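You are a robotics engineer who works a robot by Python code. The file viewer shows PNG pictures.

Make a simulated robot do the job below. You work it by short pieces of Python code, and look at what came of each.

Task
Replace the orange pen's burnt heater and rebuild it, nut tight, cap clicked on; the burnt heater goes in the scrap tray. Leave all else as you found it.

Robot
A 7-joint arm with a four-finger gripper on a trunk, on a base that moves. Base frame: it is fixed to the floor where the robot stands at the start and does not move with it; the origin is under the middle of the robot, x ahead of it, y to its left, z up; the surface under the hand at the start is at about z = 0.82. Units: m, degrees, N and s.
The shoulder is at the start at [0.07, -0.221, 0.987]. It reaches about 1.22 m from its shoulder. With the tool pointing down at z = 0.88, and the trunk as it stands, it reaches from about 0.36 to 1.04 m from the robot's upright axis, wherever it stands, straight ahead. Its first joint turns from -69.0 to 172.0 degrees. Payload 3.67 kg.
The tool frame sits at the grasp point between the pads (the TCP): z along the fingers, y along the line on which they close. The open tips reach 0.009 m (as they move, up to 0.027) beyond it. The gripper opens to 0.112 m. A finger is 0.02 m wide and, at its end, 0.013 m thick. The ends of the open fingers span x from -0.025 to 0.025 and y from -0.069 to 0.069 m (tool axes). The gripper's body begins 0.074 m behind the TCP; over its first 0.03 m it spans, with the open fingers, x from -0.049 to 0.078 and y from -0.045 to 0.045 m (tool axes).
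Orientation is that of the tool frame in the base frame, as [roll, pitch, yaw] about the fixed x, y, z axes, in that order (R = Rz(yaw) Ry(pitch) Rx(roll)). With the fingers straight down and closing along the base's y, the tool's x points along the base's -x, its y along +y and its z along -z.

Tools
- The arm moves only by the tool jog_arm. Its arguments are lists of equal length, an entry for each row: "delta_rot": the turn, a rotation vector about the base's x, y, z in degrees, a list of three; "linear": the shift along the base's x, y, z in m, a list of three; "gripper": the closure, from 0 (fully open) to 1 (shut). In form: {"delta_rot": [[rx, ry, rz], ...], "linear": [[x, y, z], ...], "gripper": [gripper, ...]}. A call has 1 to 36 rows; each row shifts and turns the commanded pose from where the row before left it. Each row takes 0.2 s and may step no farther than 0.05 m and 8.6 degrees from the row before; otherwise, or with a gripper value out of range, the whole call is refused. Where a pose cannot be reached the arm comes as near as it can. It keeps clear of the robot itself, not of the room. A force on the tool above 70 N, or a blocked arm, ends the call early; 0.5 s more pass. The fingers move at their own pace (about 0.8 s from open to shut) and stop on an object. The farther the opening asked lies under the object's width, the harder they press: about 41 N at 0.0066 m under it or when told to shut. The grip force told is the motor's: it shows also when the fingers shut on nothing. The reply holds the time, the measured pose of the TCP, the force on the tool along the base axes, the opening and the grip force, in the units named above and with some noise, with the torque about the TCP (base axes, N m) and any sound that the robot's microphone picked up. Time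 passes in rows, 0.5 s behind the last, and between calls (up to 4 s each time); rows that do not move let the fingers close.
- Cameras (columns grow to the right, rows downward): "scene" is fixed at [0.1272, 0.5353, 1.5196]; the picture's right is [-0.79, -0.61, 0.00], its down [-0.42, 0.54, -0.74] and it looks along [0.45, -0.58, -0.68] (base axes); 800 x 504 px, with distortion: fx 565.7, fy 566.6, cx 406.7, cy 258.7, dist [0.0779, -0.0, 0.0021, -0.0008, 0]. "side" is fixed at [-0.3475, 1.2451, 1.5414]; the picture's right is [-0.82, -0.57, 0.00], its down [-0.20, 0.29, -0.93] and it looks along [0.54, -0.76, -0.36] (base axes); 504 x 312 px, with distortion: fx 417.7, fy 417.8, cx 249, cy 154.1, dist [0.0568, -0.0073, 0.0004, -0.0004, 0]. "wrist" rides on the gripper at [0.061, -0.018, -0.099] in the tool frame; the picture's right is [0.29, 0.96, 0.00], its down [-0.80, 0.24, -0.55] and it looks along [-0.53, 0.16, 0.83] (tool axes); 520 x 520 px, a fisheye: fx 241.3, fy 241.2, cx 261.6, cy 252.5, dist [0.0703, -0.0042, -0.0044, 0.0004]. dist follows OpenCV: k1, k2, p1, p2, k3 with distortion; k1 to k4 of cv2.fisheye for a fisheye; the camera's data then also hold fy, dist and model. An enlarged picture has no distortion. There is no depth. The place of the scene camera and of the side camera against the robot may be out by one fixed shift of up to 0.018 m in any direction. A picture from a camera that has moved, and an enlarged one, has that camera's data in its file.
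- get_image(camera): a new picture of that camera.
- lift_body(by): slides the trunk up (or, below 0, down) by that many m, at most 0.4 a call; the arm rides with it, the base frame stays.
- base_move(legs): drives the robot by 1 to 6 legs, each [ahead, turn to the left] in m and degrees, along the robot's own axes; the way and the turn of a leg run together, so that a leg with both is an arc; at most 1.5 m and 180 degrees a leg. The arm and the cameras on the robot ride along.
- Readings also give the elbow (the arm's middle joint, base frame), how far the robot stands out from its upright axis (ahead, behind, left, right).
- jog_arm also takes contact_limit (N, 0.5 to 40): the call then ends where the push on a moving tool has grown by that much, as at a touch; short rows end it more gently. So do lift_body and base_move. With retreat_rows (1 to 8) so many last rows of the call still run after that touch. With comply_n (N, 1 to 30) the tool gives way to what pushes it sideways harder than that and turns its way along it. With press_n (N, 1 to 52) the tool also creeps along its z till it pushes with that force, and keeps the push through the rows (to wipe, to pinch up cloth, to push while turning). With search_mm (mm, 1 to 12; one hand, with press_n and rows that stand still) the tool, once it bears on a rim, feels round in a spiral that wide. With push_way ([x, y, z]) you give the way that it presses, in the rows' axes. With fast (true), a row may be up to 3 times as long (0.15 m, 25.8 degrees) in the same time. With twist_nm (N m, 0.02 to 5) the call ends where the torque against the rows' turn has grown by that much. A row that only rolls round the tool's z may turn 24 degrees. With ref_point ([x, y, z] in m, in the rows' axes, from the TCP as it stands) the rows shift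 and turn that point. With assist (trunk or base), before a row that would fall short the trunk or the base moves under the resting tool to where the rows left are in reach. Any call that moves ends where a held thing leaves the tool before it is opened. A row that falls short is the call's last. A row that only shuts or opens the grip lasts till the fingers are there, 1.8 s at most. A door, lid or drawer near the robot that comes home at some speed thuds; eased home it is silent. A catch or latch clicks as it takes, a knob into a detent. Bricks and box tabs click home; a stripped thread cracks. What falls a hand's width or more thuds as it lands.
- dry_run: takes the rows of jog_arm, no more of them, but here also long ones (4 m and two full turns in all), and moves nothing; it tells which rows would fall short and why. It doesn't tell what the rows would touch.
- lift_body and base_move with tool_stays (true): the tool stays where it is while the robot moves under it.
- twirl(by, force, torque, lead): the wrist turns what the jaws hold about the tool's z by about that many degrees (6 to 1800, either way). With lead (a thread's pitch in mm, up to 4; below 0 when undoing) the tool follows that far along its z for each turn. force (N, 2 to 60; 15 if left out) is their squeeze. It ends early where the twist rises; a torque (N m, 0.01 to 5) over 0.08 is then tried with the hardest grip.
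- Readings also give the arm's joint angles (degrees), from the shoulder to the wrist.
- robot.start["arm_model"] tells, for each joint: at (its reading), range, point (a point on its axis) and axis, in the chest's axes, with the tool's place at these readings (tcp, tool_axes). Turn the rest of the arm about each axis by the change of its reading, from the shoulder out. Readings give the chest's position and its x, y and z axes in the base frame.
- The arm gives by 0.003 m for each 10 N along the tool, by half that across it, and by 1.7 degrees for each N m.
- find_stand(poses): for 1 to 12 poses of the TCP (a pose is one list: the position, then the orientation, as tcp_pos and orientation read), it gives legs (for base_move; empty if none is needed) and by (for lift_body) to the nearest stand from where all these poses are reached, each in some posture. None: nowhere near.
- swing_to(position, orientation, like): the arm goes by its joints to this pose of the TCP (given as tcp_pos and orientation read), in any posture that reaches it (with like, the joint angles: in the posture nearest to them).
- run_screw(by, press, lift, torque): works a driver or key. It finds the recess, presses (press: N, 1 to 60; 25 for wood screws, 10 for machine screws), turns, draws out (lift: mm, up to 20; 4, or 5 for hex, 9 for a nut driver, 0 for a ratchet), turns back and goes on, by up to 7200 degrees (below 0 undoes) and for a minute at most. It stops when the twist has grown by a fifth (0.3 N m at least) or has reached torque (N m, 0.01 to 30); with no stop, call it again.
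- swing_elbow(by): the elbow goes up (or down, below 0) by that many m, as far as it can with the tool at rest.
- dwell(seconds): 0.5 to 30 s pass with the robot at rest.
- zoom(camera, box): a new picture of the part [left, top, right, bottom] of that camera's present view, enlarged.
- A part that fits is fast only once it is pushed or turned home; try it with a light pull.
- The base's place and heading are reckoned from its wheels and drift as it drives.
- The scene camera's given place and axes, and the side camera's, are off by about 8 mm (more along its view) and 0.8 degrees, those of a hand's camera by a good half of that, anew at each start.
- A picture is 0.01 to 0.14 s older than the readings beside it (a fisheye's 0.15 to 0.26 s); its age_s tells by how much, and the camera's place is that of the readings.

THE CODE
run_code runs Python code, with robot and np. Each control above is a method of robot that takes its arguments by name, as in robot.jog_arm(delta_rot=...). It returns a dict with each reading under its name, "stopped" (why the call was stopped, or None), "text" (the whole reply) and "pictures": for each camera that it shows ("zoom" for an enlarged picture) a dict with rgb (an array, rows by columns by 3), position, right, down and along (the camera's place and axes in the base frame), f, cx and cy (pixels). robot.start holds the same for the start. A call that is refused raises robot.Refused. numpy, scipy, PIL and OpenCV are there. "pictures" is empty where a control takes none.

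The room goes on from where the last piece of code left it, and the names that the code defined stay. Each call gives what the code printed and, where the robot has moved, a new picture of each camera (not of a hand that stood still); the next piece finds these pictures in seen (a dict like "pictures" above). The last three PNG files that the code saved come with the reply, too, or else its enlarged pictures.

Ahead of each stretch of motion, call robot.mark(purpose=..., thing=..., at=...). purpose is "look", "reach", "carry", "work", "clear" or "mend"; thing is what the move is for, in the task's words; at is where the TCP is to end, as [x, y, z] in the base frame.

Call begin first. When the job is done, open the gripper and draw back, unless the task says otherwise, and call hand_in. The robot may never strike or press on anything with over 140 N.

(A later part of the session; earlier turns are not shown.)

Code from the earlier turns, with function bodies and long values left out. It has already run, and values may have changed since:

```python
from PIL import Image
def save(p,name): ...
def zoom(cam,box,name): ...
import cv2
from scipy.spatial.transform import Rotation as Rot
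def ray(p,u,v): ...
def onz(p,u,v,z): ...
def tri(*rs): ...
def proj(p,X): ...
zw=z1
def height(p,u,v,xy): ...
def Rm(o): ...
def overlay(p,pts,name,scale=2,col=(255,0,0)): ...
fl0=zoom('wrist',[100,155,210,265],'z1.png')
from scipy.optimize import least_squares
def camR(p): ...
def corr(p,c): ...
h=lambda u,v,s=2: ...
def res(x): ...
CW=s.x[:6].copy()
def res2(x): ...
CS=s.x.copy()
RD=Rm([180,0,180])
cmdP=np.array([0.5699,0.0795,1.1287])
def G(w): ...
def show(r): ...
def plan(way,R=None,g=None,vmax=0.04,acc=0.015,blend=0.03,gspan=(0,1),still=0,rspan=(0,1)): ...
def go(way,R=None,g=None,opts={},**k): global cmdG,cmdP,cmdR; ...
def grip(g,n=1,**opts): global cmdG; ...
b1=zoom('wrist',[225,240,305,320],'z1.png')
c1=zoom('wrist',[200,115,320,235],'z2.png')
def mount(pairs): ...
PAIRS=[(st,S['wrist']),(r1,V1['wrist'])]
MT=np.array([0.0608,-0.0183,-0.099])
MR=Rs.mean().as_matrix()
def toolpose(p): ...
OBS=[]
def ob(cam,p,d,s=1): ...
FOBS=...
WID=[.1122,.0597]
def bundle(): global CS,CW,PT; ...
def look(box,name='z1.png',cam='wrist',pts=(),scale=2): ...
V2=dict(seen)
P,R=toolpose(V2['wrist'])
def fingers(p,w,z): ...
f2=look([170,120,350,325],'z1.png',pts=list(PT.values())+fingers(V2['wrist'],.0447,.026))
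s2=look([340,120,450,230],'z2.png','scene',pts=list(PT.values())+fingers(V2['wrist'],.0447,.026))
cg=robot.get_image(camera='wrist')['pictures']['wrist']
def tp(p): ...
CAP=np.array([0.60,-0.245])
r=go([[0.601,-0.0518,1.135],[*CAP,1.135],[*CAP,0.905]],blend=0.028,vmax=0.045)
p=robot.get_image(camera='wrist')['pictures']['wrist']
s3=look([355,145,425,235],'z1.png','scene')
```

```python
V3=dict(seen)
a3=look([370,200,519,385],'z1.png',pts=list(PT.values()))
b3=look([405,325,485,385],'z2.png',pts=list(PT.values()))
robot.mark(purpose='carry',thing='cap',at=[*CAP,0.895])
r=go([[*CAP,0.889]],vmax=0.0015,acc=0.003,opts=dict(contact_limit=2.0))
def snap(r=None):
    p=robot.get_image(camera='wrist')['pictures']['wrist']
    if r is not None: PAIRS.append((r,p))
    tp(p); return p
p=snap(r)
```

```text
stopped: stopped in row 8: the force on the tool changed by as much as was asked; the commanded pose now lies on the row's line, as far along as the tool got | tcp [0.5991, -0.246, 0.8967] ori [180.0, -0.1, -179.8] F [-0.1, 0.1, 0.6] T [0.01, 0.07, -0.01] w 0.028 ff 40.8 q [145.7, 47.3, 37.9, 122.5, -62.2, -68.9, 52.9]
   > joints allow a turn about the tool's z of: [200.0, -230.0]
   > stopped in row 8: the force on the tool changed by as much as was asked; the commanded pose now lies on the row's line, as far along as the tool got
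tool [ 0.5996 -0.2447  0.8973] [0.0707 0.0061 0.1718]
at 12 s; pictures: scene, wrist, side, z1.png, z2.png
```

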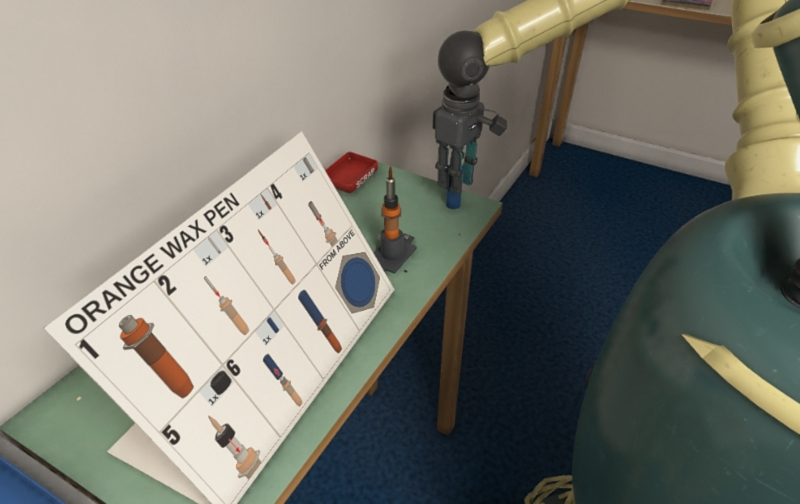

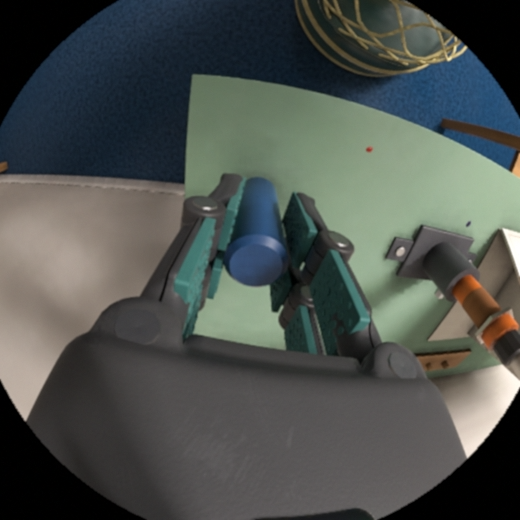

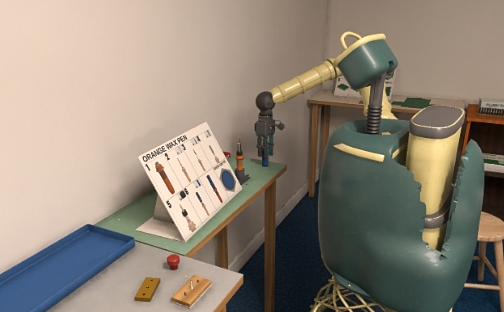

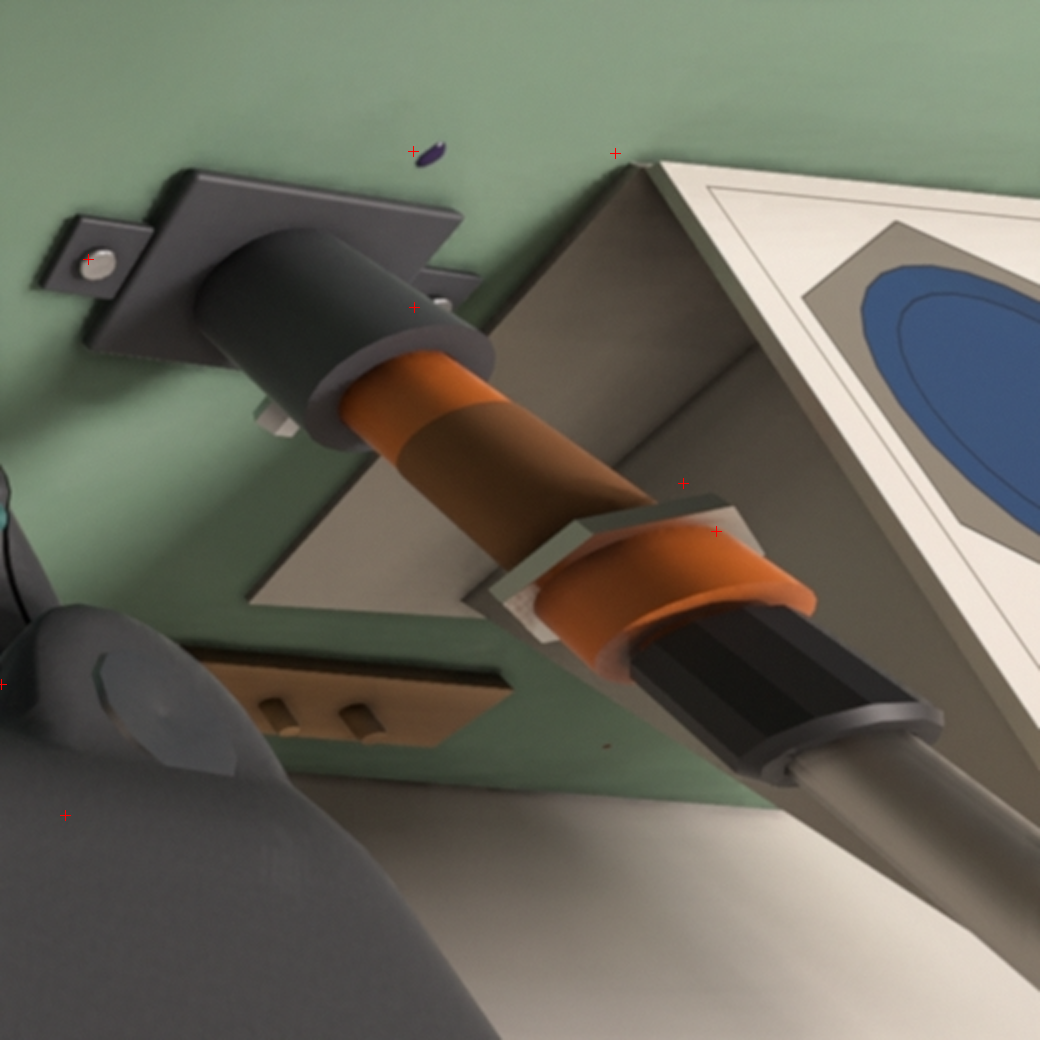

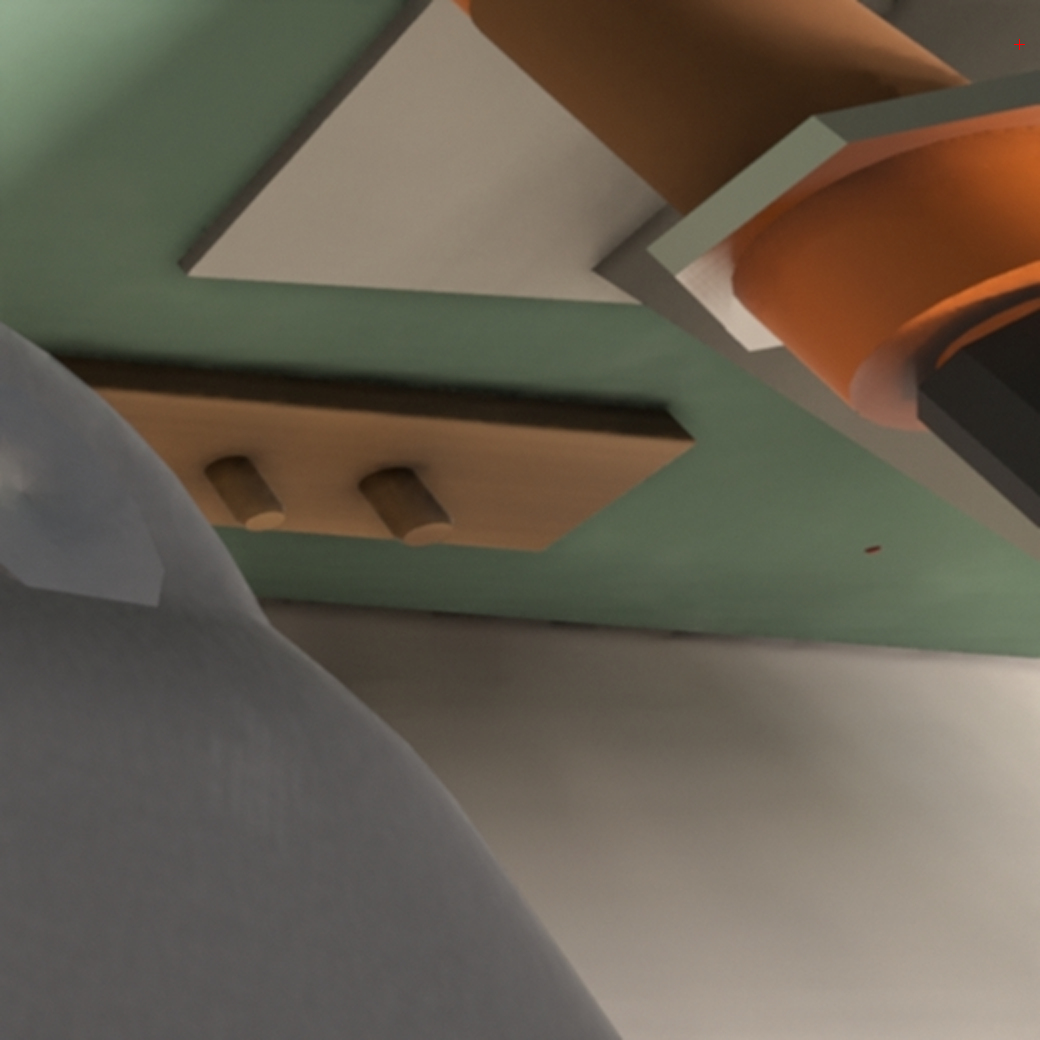

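```python
cmdP=np.array([*CAP,0.8970]); CAPZ=0.8970
ob('w',a3,dict(sL=(99,264),speck=(431,155),h0=(735,506),h5=(590,534),h4=(502,603),cardlo=(661,162),foot=(251,603)),2)
ob('w',c1,dict(h5=(368,451),h4=(353,605),cardlo=(1003,156)),2)
ob('w',f2,dict(h5=(414,325),h4=(404,437),cardlo=(869,95)),2)
ob('w',b1,dict(peg1=(853,513),foot=(904,93)),2)
ob('w',b3,dict(peg1=(265,521)),2)
ob('w',V3['wrist'],dict(red=(364,147),tab=(195,76)))
OBS=[o for o in OBS if not(o[2] in('cardlo',) and 'dist' in o[1]) and not (o[1] is s2)]
ob('w',zw,dict(cardlo=(413,89)))
ob('s',s3,dict(h0=(927,785),h1=(811,825),h5=(928,701)),2)
def corr(p,c):
    R=camR(p); q=dict(p); q['position']=np.array(p['position'])+R@c[:3]
    R2=R@Rot.from_rotvec(c[3:6]).as_matrix(); q['right'],q['down'],q['along']=R2.T
    if len(c)>6:
        q['f']=p['f']*(1+c[6])
        if 'fy' in p: q['fy']=p['fy']*(1+c[6])
    return q
CW=np.r_[CW[:6],0];CS=np.r_[CS[:6],0]
def bundle(verbose=False):
    global CW,CS,PT,VIEW
    names=sorted({o[2] for o in OBS})
    X0=[tri(*[ray(corr(p,CW if c=='w' else CS),*uv) for c,p,k,uv in OBS if k==n])[0] for n in names]
    views=sorted({tuple(o[1]['position']) for o in OBS if o[0]=='w'}); nv=len(views); nw=len(WID)
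    def f(x):
        C=dict(w=x[:7],s=x[7:14]); Vw=x[16+nw:16+nw+6*nv].reshape(-1,6); X=x[16+nw+6*nv:].reshape(-1,3); r=[];cache={}
        for c,p,k,uv in OBS:
            if id(p) not in cache:
                q=corr(p,C[c]); cache[id(p)]=corr(q,Vw[views.index(tuple(p['position']))]) if c=='w' else q
            r+=list((proj(cache[id(p)],X[names.index(k)])[0]-uv)/max(.8,p['f']*.0007))
        for c,p,pw,i,fx,s_,uv in FOBS:
            P,R=toolpose(pw); xx=np.sign(fx)*(0.015+(0.010+x[14])*(1 if abs(fx)>.01 else -1))
            r+=list((proj(corr(p,C[c]),P+R@[xx,s_*(WID[i]/2+x[15]),x[16+i]])[0]-uv)/1.5)
        return r+list(x[:3]/.003)+list(x[3:6]/np.radians(.35))+[x[6]/.004]+list(x[7:10]/.01)+list(x[10:13]/np.radians(.6))+[x[13]/.004]+list(x[14:16]/.001)+[(x[16]-.009)/.0005]+list(Vw[:,:3].ravel()/.0003)+list(Vw[:,3:].ravel()/np.radians(.06))
    s=least_squares(f,np.r_[CW,CS,0,0,[.009]+[.024]*(nw-1),np.zeros(6*nv),np.ravel(X0)],x_scale=.001,loss='soft_l1',max_nfev=15)
    CW=s.x[:7];CS=s.x[7:14];PT=dict(zip(names,s.x[16+nw+6*nv:].reshape(-1,3)));VIEW=dict(zip(views,s.x[16+nw:16+nw+6*nv].reshape(-1,6)))
    print('CW',CW[:3]*1e3,np.degrees(CW[3:6]),CW[6],'CS',CS[:3]*1e3,np.degrees(CS[3:6]),CS[6],'finger',s.x[14:16+nw]*1e3,'rms',np.sqrt(np.mean(s.fun**2)),np.abs(s.fun).max())
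    for k in PT: print(k,PT[k])
    for i,o in enumerate(OBS):
        if np.abs(s.fun[2*i:2*i+2]).max()>1.5: print('  res',o[0],o[2],o[1]['position'],s.fun[2*i:2*i+2])
    for v in VIEW: print(np.array(v),VIEW[v][:3]*1e3,np.degrees(VIEW[v][3:]))
    return s
s=bundle()
print('mid screws',(PT['sL']+PT['sR'])/2,'hex',(PT['h1']+PT['h4'])/2)
AX=(PT['h1']+PT['h4'])/2
q=corr(s3,CS)
for nm,(u,v,w) in dict(tiptop=(802,214,0),cone=(804,295,42),sltop=(805,378,76),sl=(805,385,101),nuttop=(809,578,140),nutch=(809,588,162),nutbot=(811,675,160),collar=(812,686,200)).items():
    X=height(q,*h(u,v),AX); print(nm,X, w/2*np.dot(X-q['position'],q['along'])/q['f']*1000)
```

```text
CW [ 1.7158  1.0705 -2.8364] [0.2708 0.3133 0.2799] 0.00040803126230134004 CS [ 4.8263  8.117  -0.3288] [-0.1607  0.4561  0.0376] 0.000965582135012799 finger [ 0.1826  0.1711  9.1542 24.8445] rms 4.3141260639139105 60.42690757790339
bA [ 0.7798 -0.0335  0.8435]
bB [ 0.8197 -0.0276  0.8425]
cap [ 0.6009 -0.0524  1.0227]
cardhi [0.6865 0.0459 1.0861]
cardlo [0.5402 0.0167 0.8248]
foot [0.7277 0.0531 0.8215]
h0 [ 0.5817 -0.0546  0.9198]
h1 [ 0.5894 -0.0364  0.9185]
h4 [ 0.6136 -0.0676  0.9191]
h5 [ 0.5939 -0.0704  0.9192]
heat [ 0.797  -0.0132  0.8798]
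peg1 [0.7567 0.0506 0.8748]
red [ 0.5374 -0.1761  0.817 ]
sL [ 0.6082 -0.1032  0.8244]
sR [ 0.5943 -0.0008  0.8256]
speck [ 0.5561 -0.0345  0.8185]
tab [ 0.5251 -0.3147  0.8151]
  res w h0 [0.509  0.0605 1.2279] [-2.705  -0.1037]
  res w tab [ 0.54   -0.0705  1.1069] [-1.5961  0.4893]
  res w h5 [ 0.5386 -0.2632  1.0047] [ 0.4724 -1.6902]
  res w h4 [ 0.5386 -0.2632  1.0047] [ 0.5822 -1.7867]
  res w peg1 [ 0.5407 -0.0689  1.1639] [ 1.1701 -2.9562]
  res w peg1 [ 0.5386 -0.2632  1.0047] [-0.7514 60.4269]
[0.509  0.0605 1.2279] [-0.1456 -0.0854  0.2042] [ 0.0208  0.0416 -0.019 ]
[ 0.5386 -0.2632  1.0047] [-0.0623 -0.4331  0.4102] [-0.0095 -0.1891  0.0155]
[ 0.54   -0.0705  1.1069] [ 0.2514  0.1982 -0.0522] [-0.0053 -0.0055 -0.0339]
[ 0.5407 -0.0689  1.1639] [ 0.2001  0.2469 -0.3284] [0.0039 0.0776 0.0099]
mid screws [ 0.6012 -0.052   0.825 ] hex [ 0.6015 -0.052   0.9188]
tiptop [ 0.6017 -0.0518  1.013 ] 0.0
cone [ 0.6016 -0.0519  0.9994] 5.966519335793292
sltop [ 0.6017 -0.0518  0.9852] 10.911547998311574
sl [ 0.6017 -0.0518  0.984 ] 14.513902668490417
nuttop [ 0.6016 -0.0519  0.9497] 20.629857748156102
nutch [ 0.6016 -0.0519  0.9479] 23.903155804979004
nutbot [ 0.6016 -0.0519  0.9318] 23.882195501167832
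collar [ 0.6015 -0.052   0.9297] 29.89677450235465
at 12 s; pictures: none, as the robot has not moved
```

```python
OBS=[o for o in OBS if o[2]!='peg1']
AX=np.array([0.6013,-0.0521]); TAB=0.8187
robot.mark(purpose='clear',thing='cap',at=[*CAP,CAPZ])
r=grip([G(0.029),G(0.035),G(0.042)])
robot.mark(purpose='reach',thing='nut',at=[*AX,0.9615])
r=go([[*CAP,1.065],[*AX,1.065],[*AX,0.9615]],blend=0.025,vmax=0.045,acc=0.012)
p=snap(r)
n1=look([190,130,330,270],'z1.png',pts=[[*AX,z] for z in(0.9497,.9852,1.013)]+fingers(p,.042,.0265))
s4=look([355,145,475,235],'z2.png','scene')
```

```text
stopped: None | tcp [0.6007, -0.2446, 0.8969] ori [179.9, -0.2, -179.8] F [0.5, -0.8, -1.9] T [0.02, 0.01, -0.01] w 0.0417 ff 0.0 q [145.7, 47.2, 37.9, 122.4, -62.1, -68.8, 52.9]
   > mean force: [0.07, 0.06, 0.05]
   > joints allow a turn about the tool's z of: [200.0, -230.0]
stopped: None | tcp [0.6004, -0.0522, 0.9608] ori [179.9, -0.1, -179.7] F [0.5, 0.2, -0.6] T [0.0, -0.01, 0.02] w 0.0417 ff 0.1 q [144.5, 27.0, 48.7, 116.4, -48.3, -65.4, 61.7]
   > joints allow a turn about the tool's z of: [160.0, -250.0]
tool [ 0.5998 -0.0518  0.9605] [0.2313 0.0545 0.152 ]
at 16 s; pictures: scene, wrist, side, z1.png, z2.png
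```

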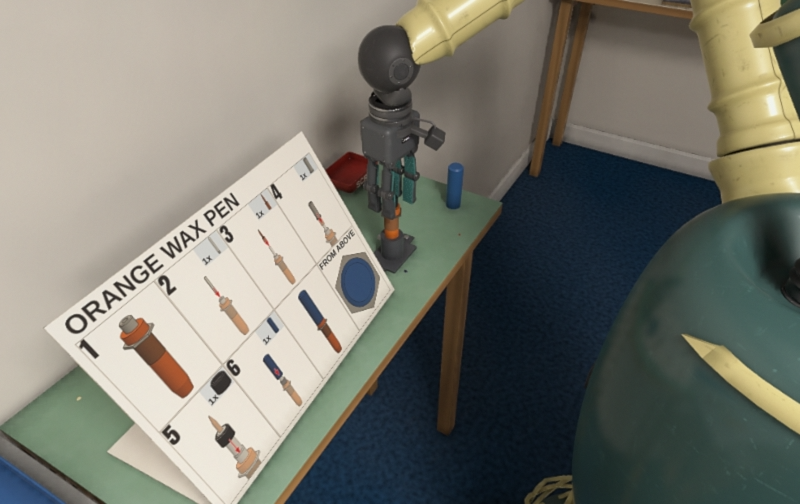

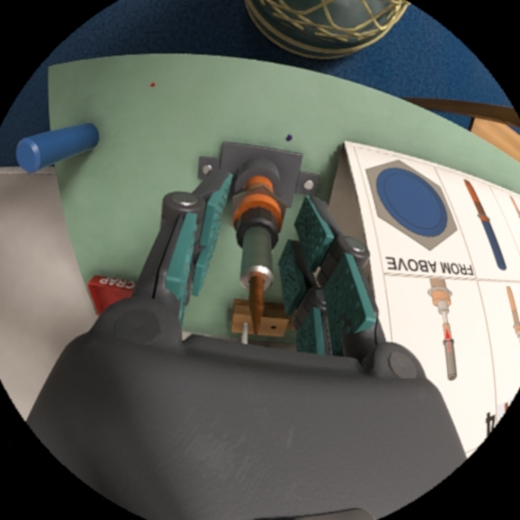

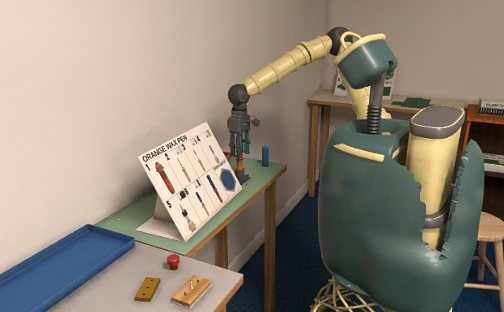

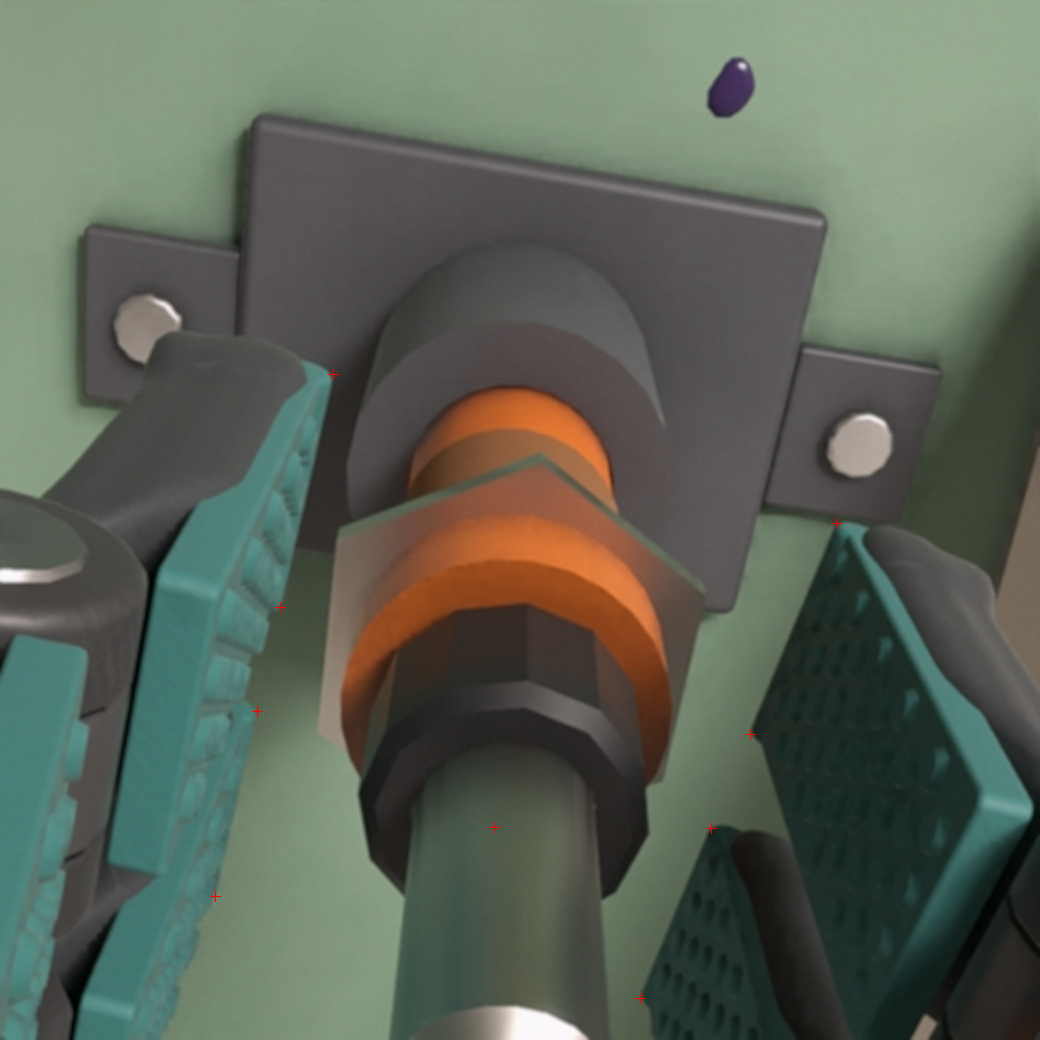

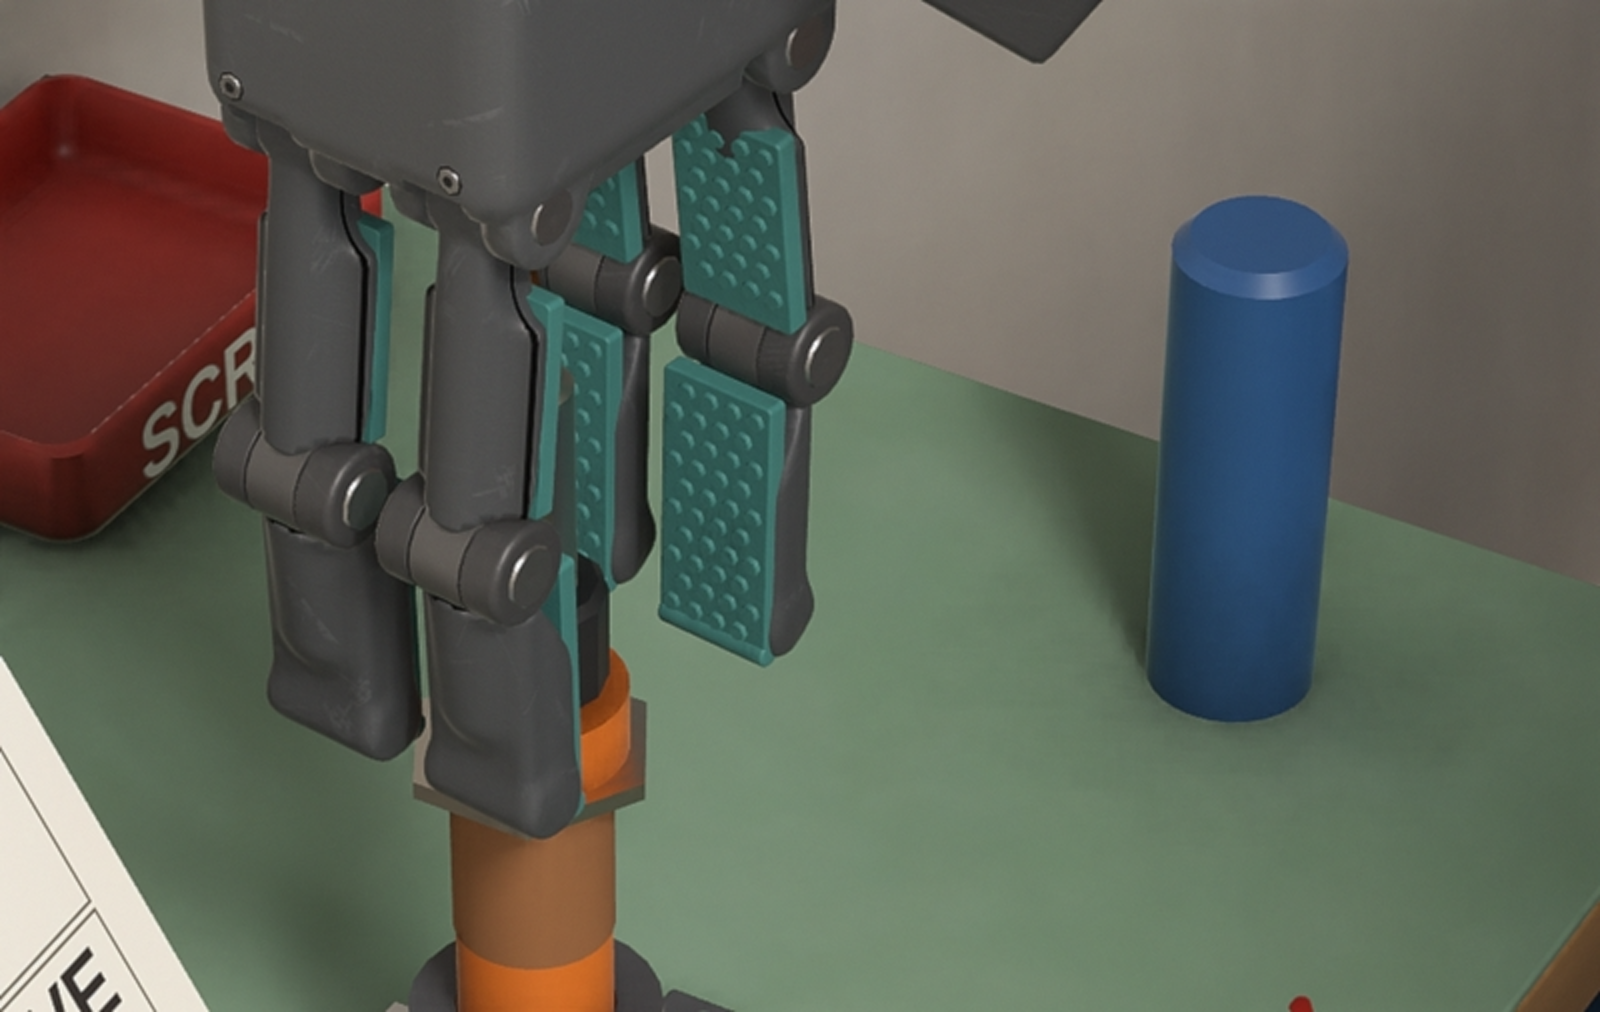

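```python
V4=dict(seen)
n2=look([205,240,310,345],'z1.png',pts=[[*AX,z] for z in(0.9497,.9852,1.013)]+[PT['bA'],PT['bB']])
ob('w',n1,dict(sL=(148,329),sR=(859,445),speck=(731,88),h0=(540,463),h1=(705,593),h5=(339,535),h4=(319,733)),2)
ob('w',V4['wrist'],dict(red=(152.5,84.5)))
OBS=[o for o in OBS if o[2]!='tab' and not(o[1] is fl0 and o[2]=='h0')]
WID.append(.0417)
FOBS+=[('w',n1,n1,2,fx,s_,np.array(h(*uv))) for fx,s_,uv in[(.025,-1,(334,373)),(.005,-1,(281,608)),(-.005,-1,(256,708)),(.025,1,(839,521)),(.005,1,(751,736)),(-.005,1,(712,826)),(-.025,1,(641,1001))]]
FOBS+=[('s',s4,n1,2,fx,s_,np.array(h(*uv))) for fx,s_,uv in[(.025,-1,(765,666)),(.005,-1,(659,615))]]
s=bundle()
def cam(p):
    q=corr(p,CW); k=tuple(p['position'])
    return corr(q,VIEW[k]) if k in VIEW else q
def tool_from(q):
    # tool pose from a corrected camera
    Rn=camR(q)@Rot.from_rotvec(CW[3:6]).as_matrix().T; pos=q['position']-Rn@CW[:3]; R=Rn@MR.T
    return pos-R@MT,R
P,R=tool_from(cam(n1));print('tool',P,Rot.from_matrix(R@RD.T).as_rotvec(degrees=True),'hex',(PT['h1']+PT['h4'])/2,'screws',(PT['sL']+PT['sR'])/2)
ts,Rs=mount(PAIRS);print(ts.mean(0),ts.std(0),(Rs.mean()*Rot.from_matrix(MR).inv()).as_rotvec(degrees=True))
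```

```text
CW [ 1.959   0.9196 -2.9252] [0.1656 0.2049 0.2798] 0.00014835834854168994 CS [7.0179 7.5476 2.2337] [-0.1557  0.315  -0.1157] 0.00045434487996801433 finger [ 0.1839  0.1835  9.0477 24.6596 26.3014] rms 0.5999219837195062 2.8247947700367693
bA [ 0.7802 -0.0338  0.8441]
bB [ 0.82   -0.028   0.8433]
cap [ 0.6008 -0.0523  1.0229]
cardhi [0.6867 0.0459 1.0862]
cardlo [0.5406 0.0167 0.8252]
foot [0.7279 0.0527 0.8226]
h0 [ 0.5818 -0.0548  0.9203]
h1 [ 0.5895 -0.0363  0.9189]
h4 [ 0.6137 -0.0676  0.9197]
h5 [ 0.5939 -0.0704  0.9194]
heat [ 0.7974 -0.0135  0.8804]
red [ 0.5378 -0.176   0.8179]
sL [ 0.6084 -0.1032  0.8251]
sR [ 0.5947 -0.0008  0.826 ]
speck [ 0.5565 -0.0344  0.819 ]
  res s cap [0.1272 0.5353 1.5196] [2.0344 0.3725]
  res w h5 [ 0.5386 -0.2632  1.0047] [ 0.3525 -2.2815]
  res w h5 [ 0.5391 -0.0707  1.0595] [-0.5468  1.59  ]
[0.509  0.0605 1.2279] [-0.005  -0.1168  0.3041] [0.0239 0.0562 0.0006]
[ 0.5386 -0.2632  1.0047] [ 0.0077 -0.1515  0.5681] [-0.0079 -0.0856 -0.0133]
[ 0.5391 -0.0707  1.0595] [-0.8474  0.3381  0.0357] [-0.0118 -0.0366 -0.0298]
[ 0.54   -0.0705  1.1069] [ 0.2933  0.1977 -0.0859] [-0.0135  0.0036 -0.0011]
[ 0.5407 -0.0689  1.1639] [ 0.2372  0.1575 -0.5571] [-0.013   0.0894  0.0638]
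tool [ 0.6003 -0.0526  0.9607] [0.1897 0.0298 0.1567] hex [ 0.6016 -0.052   0.9193] screws [ 0.6015 -0.052   0.8255]
[ 0.0609 -0.0183 -0.0993] [0.0005 0.0009 0.0008] [ 0.0063 -0.0432 -0.0453]
at 16 s; pictures: z1.png
```

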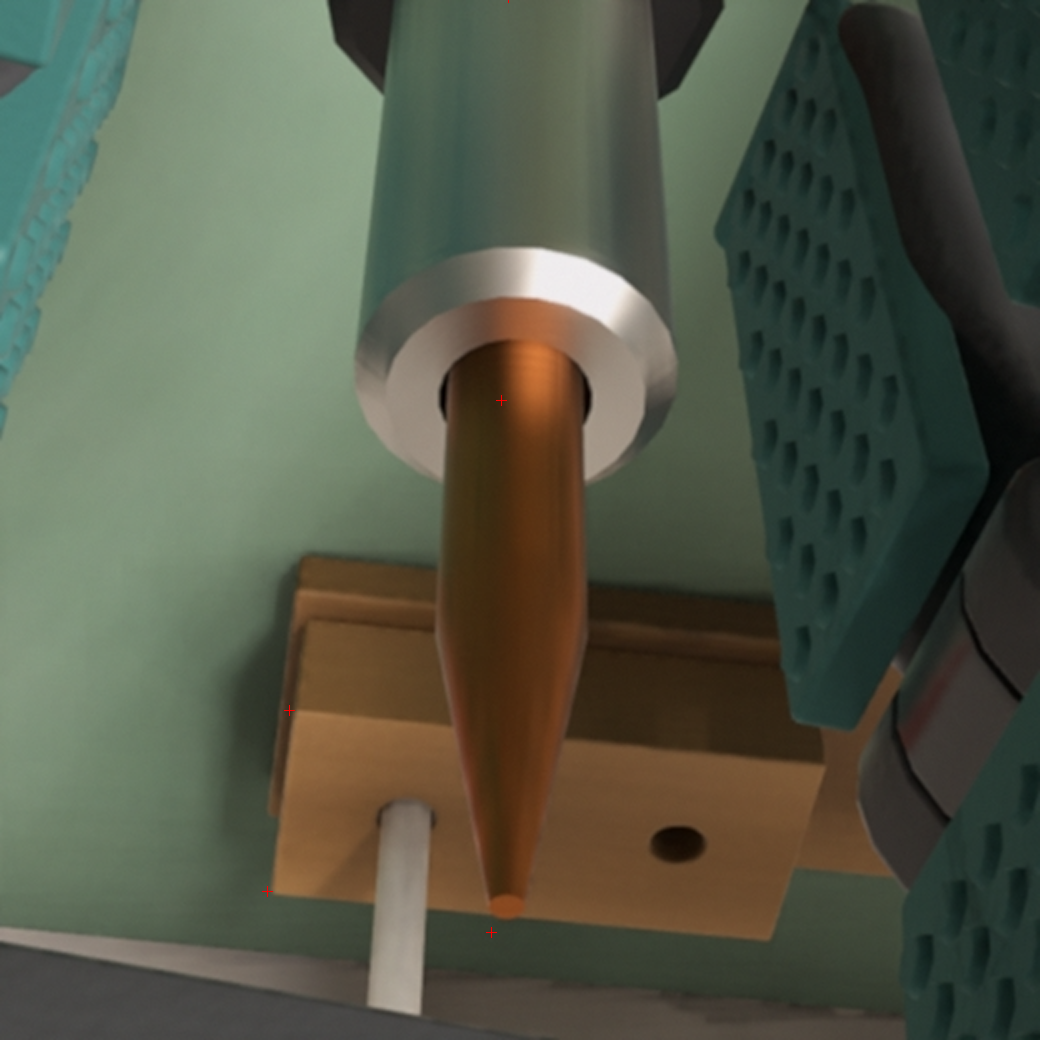

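```python
AX=np.array([0.6014,-0.0520])
robot.mark(purpose='reach',thing='nut',at=[*AX,0.9612])
r=go([cmdP+[0.0011,0.0004,0.0005]],g=G(0.031))
p=snap(r)
robot.mark(purpose='work',thing='nut',at=[*AX,0.966])
r=robot.twirl(by=-1080,force=30,torque=0.6,lead=-1.5); show(r)
p=snap(r)
n3=look([170,120,350,325],'z1.png')
s5=look([355,145,475,235],'z2.png','scene')
```

```text
stopped: None | tcp [0.6013, -0.0521, 0.9616] ori [179.9, -0.2, -179.7] F [-0.3, -0.5, -0.3] T [-0.04, 0.01, 0.0] w 0.0309 ff 0.1 q [144.5, 26.9, 48.7, 116.2, -48.2, -65.4, 61.5]
   > joints allow a turn about the tool's z of: [160.0, -250.0]
tool [ 0.602  -0.0526  0.9623] [0.1181 0.0362 0.1032]
stopped: None | tcp [0.6015, -0.0517, 0.9656] ori [179.0, -0.5, 1.4] F [-0.6, -0.2, 0.1] T [0.03, 0.0, -0.02] w 0.0333 ff 0.1 q [145.7, 25.8, 47.9, 116.1, -47.8, -65.4, -119.9]
   > mean force: [-0.25, 0.46, 0.28]
   > fingers rolled: -1080.0
   > strokes: 7
tool [ 0.6012 -0.0511  0.9655] [   0.4384   -1.3696 -178.5636]
at 64 s; pictures: scene, wrist, side, z1.png, z2.png
```

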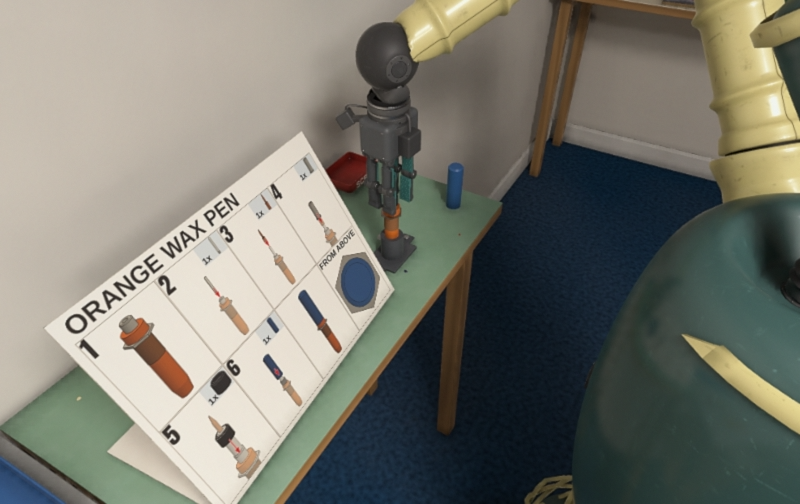

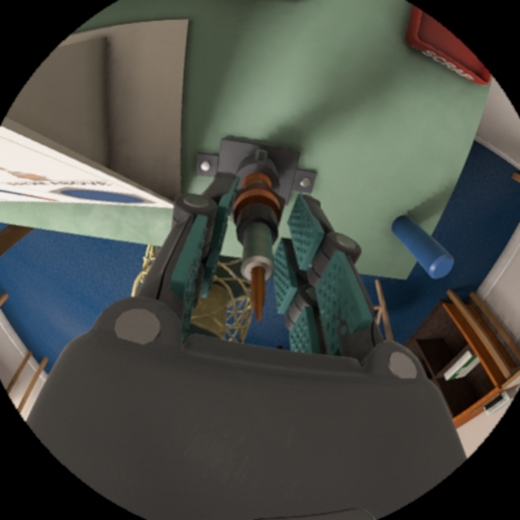

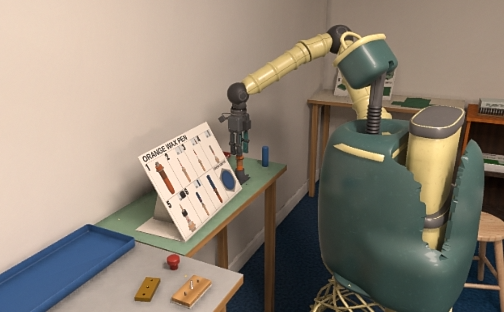

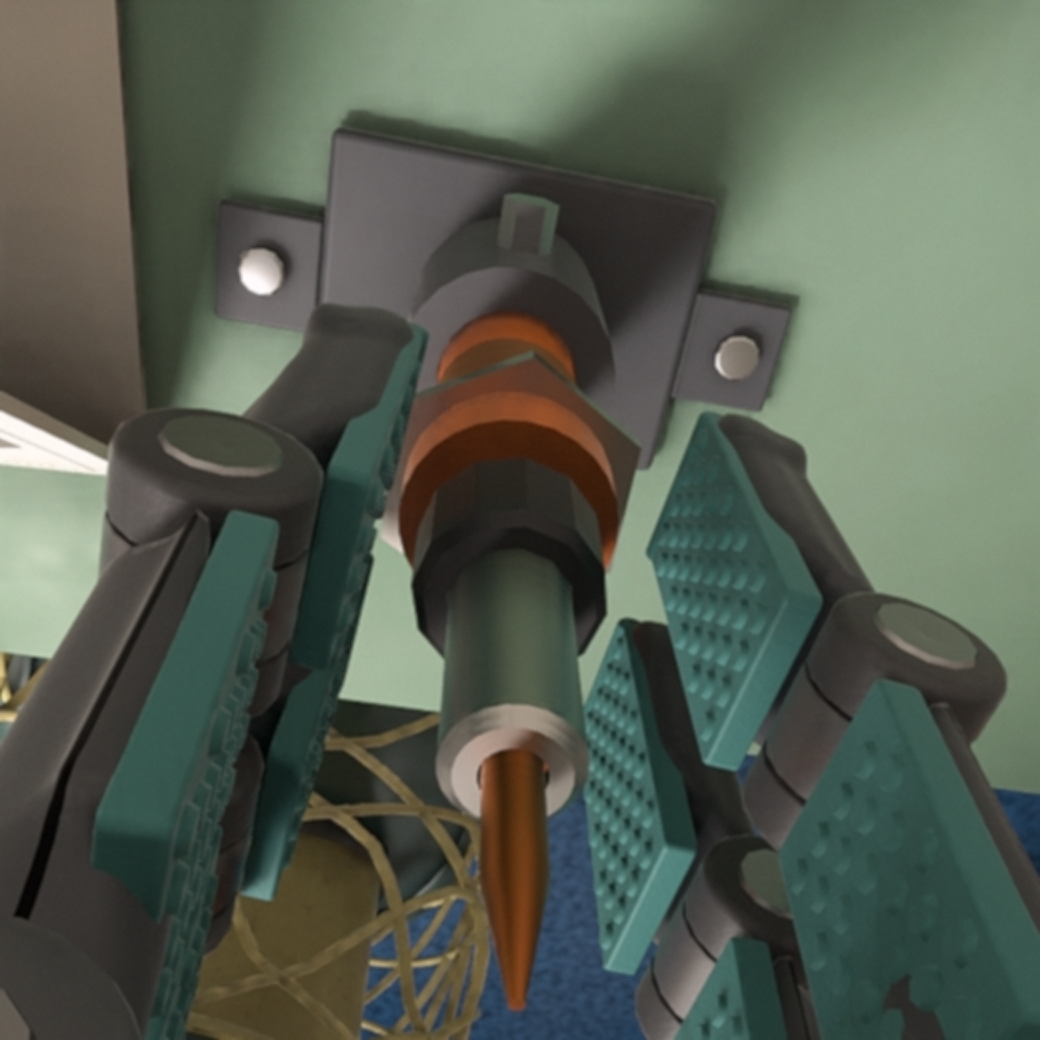

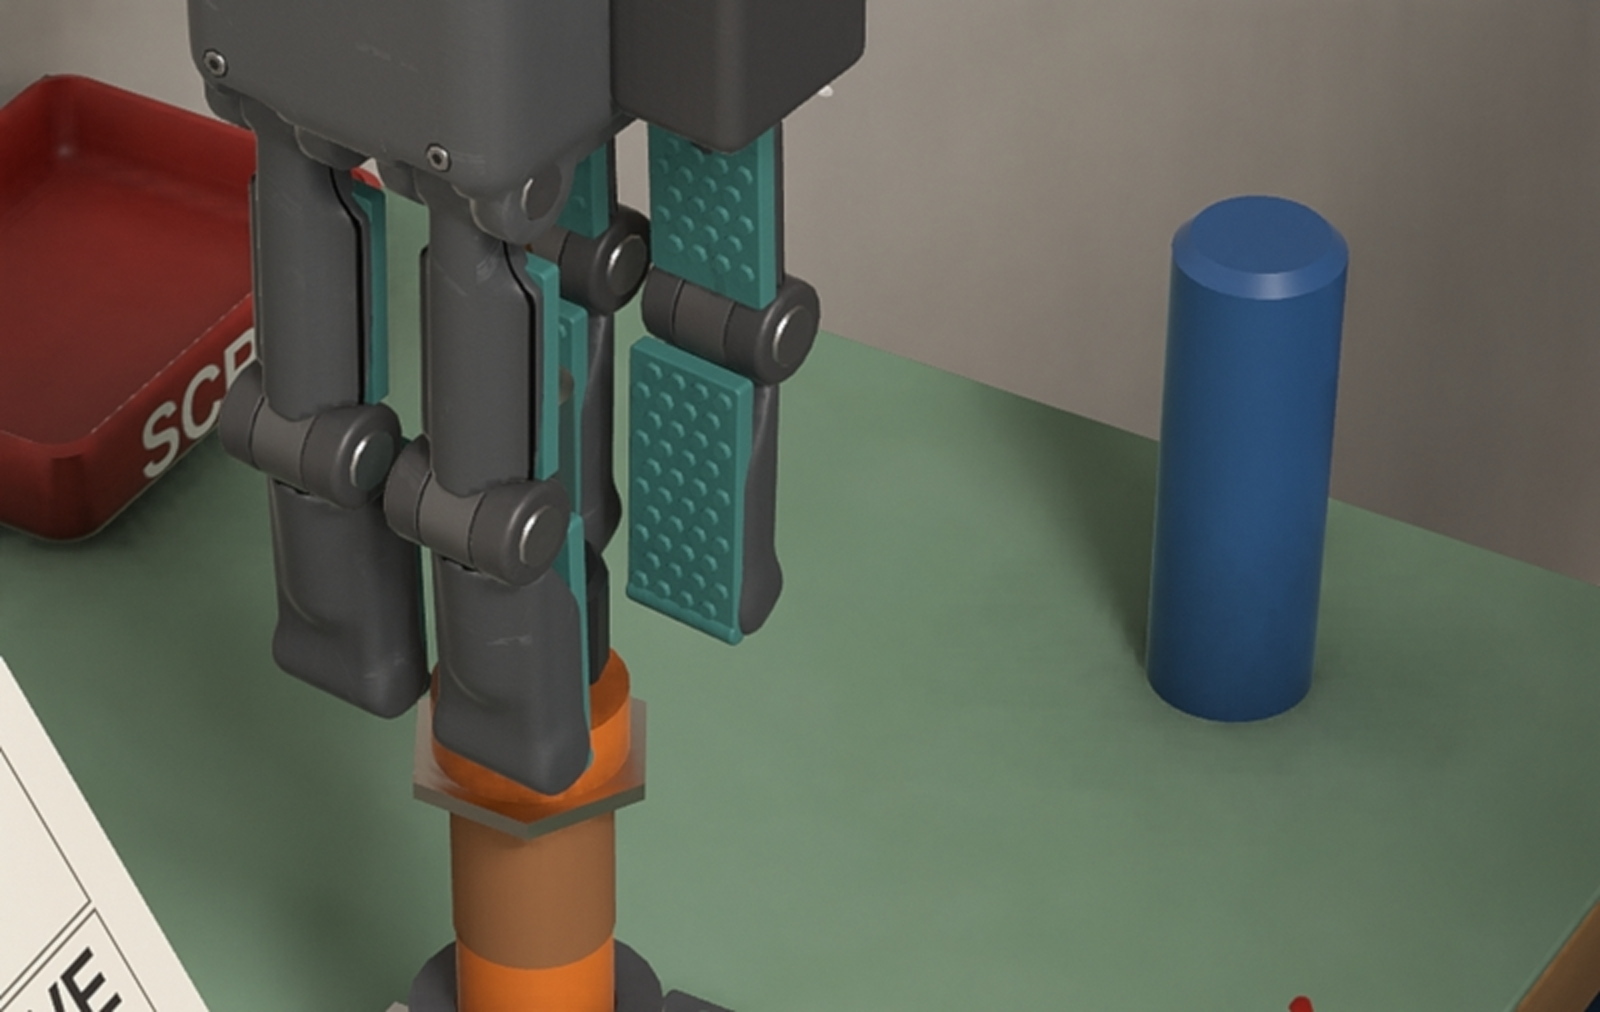

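```python
V5=dict(seen); print(r['text'])
ob('w',n3,dict(sR=(260,271),sL=(737,357),h4=(640,449),sltop=(513,777),tiptop=(517,1004)),2)
ob('w',n2,dict(sltop=(515,399),tiptop=(507,907),bA=(297,712),bB=(273,892),bC=(825,764),bD=(769,939),hole=(678,844)),2)
ob('w',b1,dict(bC=(727,408),bD=(675,628),hole=(574,508)),2)
ob('w',V5['wrist'],dict(foot=(188,19.5)))
ob('s',s3,dict(tiptop=(802,217),sltop=(805,377)),2)
OBS=[o for o in OBS if not(o[0]=='s' and o[2]=='cap')]
s=bundle()
P,R=tool_from(cam(n3));print('tool',P,R[:,2],'hex',(PT['h1']+PT['h4'])/2,'screws',(PT['sL']+PT['sR'])/2)
def circ(c,z,rad,n=24,ax=None): 
    return [[c[0]+rad*np.cos(t),c[1]+rad*np.sin(t),z] for t in np.linspace(0,2*np.pi,n,endpoint=False)]
def draw(q,curves,name,scale=2,gamma=1):
    im=cv2.resize(q['rgb'],None,fx=scale,fy=scale,interpolation=cv2.INTER_CUBIC)
    im=np.ascontiguousarray((255*(im/255.)**gamma).astype(np.uint8))
    cols=[(255,0,0),(0,255,0),(0,255,255),(255,255,0),(255,0,255),(255,255,255)]
    for i,c in enumerate(curves):
        for u,v in proj(q,c): cv2.circle(im,(int(round((u+.5)*scale-.5)),int(round((v+.5)*scale-.5))),1,cols[i%6],-1)
    Image.fromarray(im).save(name)
n4=look([215,170,305,260],'z1.png')
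A=PT['sltop'][:2]
draw(cam(n4),[circ(A,.9297,.015,60),circ(A,.948,.012,60),circ(A,.951,.012,60)],'z1.png',gamma=.6)
draw(cam(n1),[circ(A,.9297,.015,60),circ(A,.948,.012,60),circ(A,.951,.012,60)],'z2.png',gamma=.6)
im=np.hstack([x['rgb'][250:400,260:340] for x in(s4,s5)]);Image.fromarray((255*(cv2.resize(im,None,fx=6,fy=6,interpolation=cv2.INTER_CUBIC)/255.)**.6).astype(np.uint8)).save('z3.png')
```

```text
time_s: 64.2
tcp_pos: [0.6015, -0.0517, 0.9656]
orientation: [179.0, -0.5, 1.4]
wrist_force: [-0.6, -0.2, 0.1]
mean force: [-0.25, 0.46, 0.28]
ft_torque: [0.03, 0.0, -0.02]
gripper_width: 0.0333
finger_force: 0.1
joint angles: [145.7, 25.8, 47.9, 116.1, -47.8, -65.4, -119.9]
elbow: [0.3596, -0.4234, 1.3712]
trunk travel left (down, up): [-0.435, 0.405]
robot x, y, heading: [-0.0002, -0.0014, -0.3]
stands out: [0.688, 0.28, 0.3, 0.516]
chest position: [0.0, 0.0005, 0.987]
chest axes: [[1.0, -0.0001, -0.0002], [0.0001, 1.0, 0.0003], [0.0002, -0.0003, 1.0]]
fingers rolled: -1080.0
strokes: 7
CW [ 2.0273  0.7931 -3.0044] [0.1025 0.183  0.2878] 0.0009321883333104821 CS [7.114  7.5174 2.464 ] [-0.1526  0.3011 -0.1029] 0.0006468275627943522 finger [ 0.1848  0.1565  9.0239 24.579  26.215 ] rms 0.5736329976707287 2.300422015498995
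bA [ 0.7796 -0.0335  0.8454]
bB [ 0.8197 -0.0279  0.8442]
bC [0.767  0.0395 0.8477]
bD [0.8062 0.0453 0.8472]
cap [ 0.6006 -0.0522  1.0233]
cardhi [0.6869 0.0458 1.086 ]
cardlo [0.5408 0.0168 0.8256]
foot [0.728  0.0528 0.8231]
h0 [ 0.5818 -0.0545  0.9205]
h1 [ 0.5896 -0.0361  0.9192]
h4 [ 0.6137 -0.0674  0.9199]
h5 [ 0.5939 -0.0701  0.9197]
heat [ 0.7975 -0.0133  0.8806]
hole [0.7895 0.0253 0.8471]
red [ 0.538  -0.1757  0.8179]
sL [ 0.6086 -0.103   0.8252]
sR [ 0.595  -0.0005  0.8259]
sltop [ 0.6017 -0.052   0.9855]
speck [ 0.5567 -0.0342  0.8193]
tiptop [ 0.6016 -0.052   1.0124]
  res w h5 [ 0.5386 -0.2632  1.0047] [ 0.3601 -2.3004]
[0.509  0.0605 1.2279] [ 0.0375 -0.1477  0.2392] [0.0242 0.0557 0.0134]
[ 0.5386 -0.2632  1.0047] [ 0.0347 -0.0592  0.4193] [-0.0182 -0.0518 -0.0042]
[ 0.5391 -0.0707  1.0595] [-0.6113  0.5478 -0.0009] [ 0.0088 -0.0455 -0.0371]
[ 0.54   -0.0705  1.1069] [ 0.4715  0.2483 -0.1558] [-0.0229  0.0079 -0.0027]
[ 0.5407 -0.0689  1.1639] [ 0.435   0.1117 -0.6326] [-0.0177  0.09    0.064 ]
[ 0.661  -0.0298  1.0645] [ 0.4733 -0.0222  0.1845] [-0.0199  0.0219 -0.0034]
tool [ 0.6012 -0.0517  0.9654] [ 0.0049 -0.0157 -0.9999] hex [ 0.6017 -0.0518  0.9196] screws [ 0.6018 -0.0517  0.8256]
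at 64 s; pictures: z1.png, z2.png, z3.png
```

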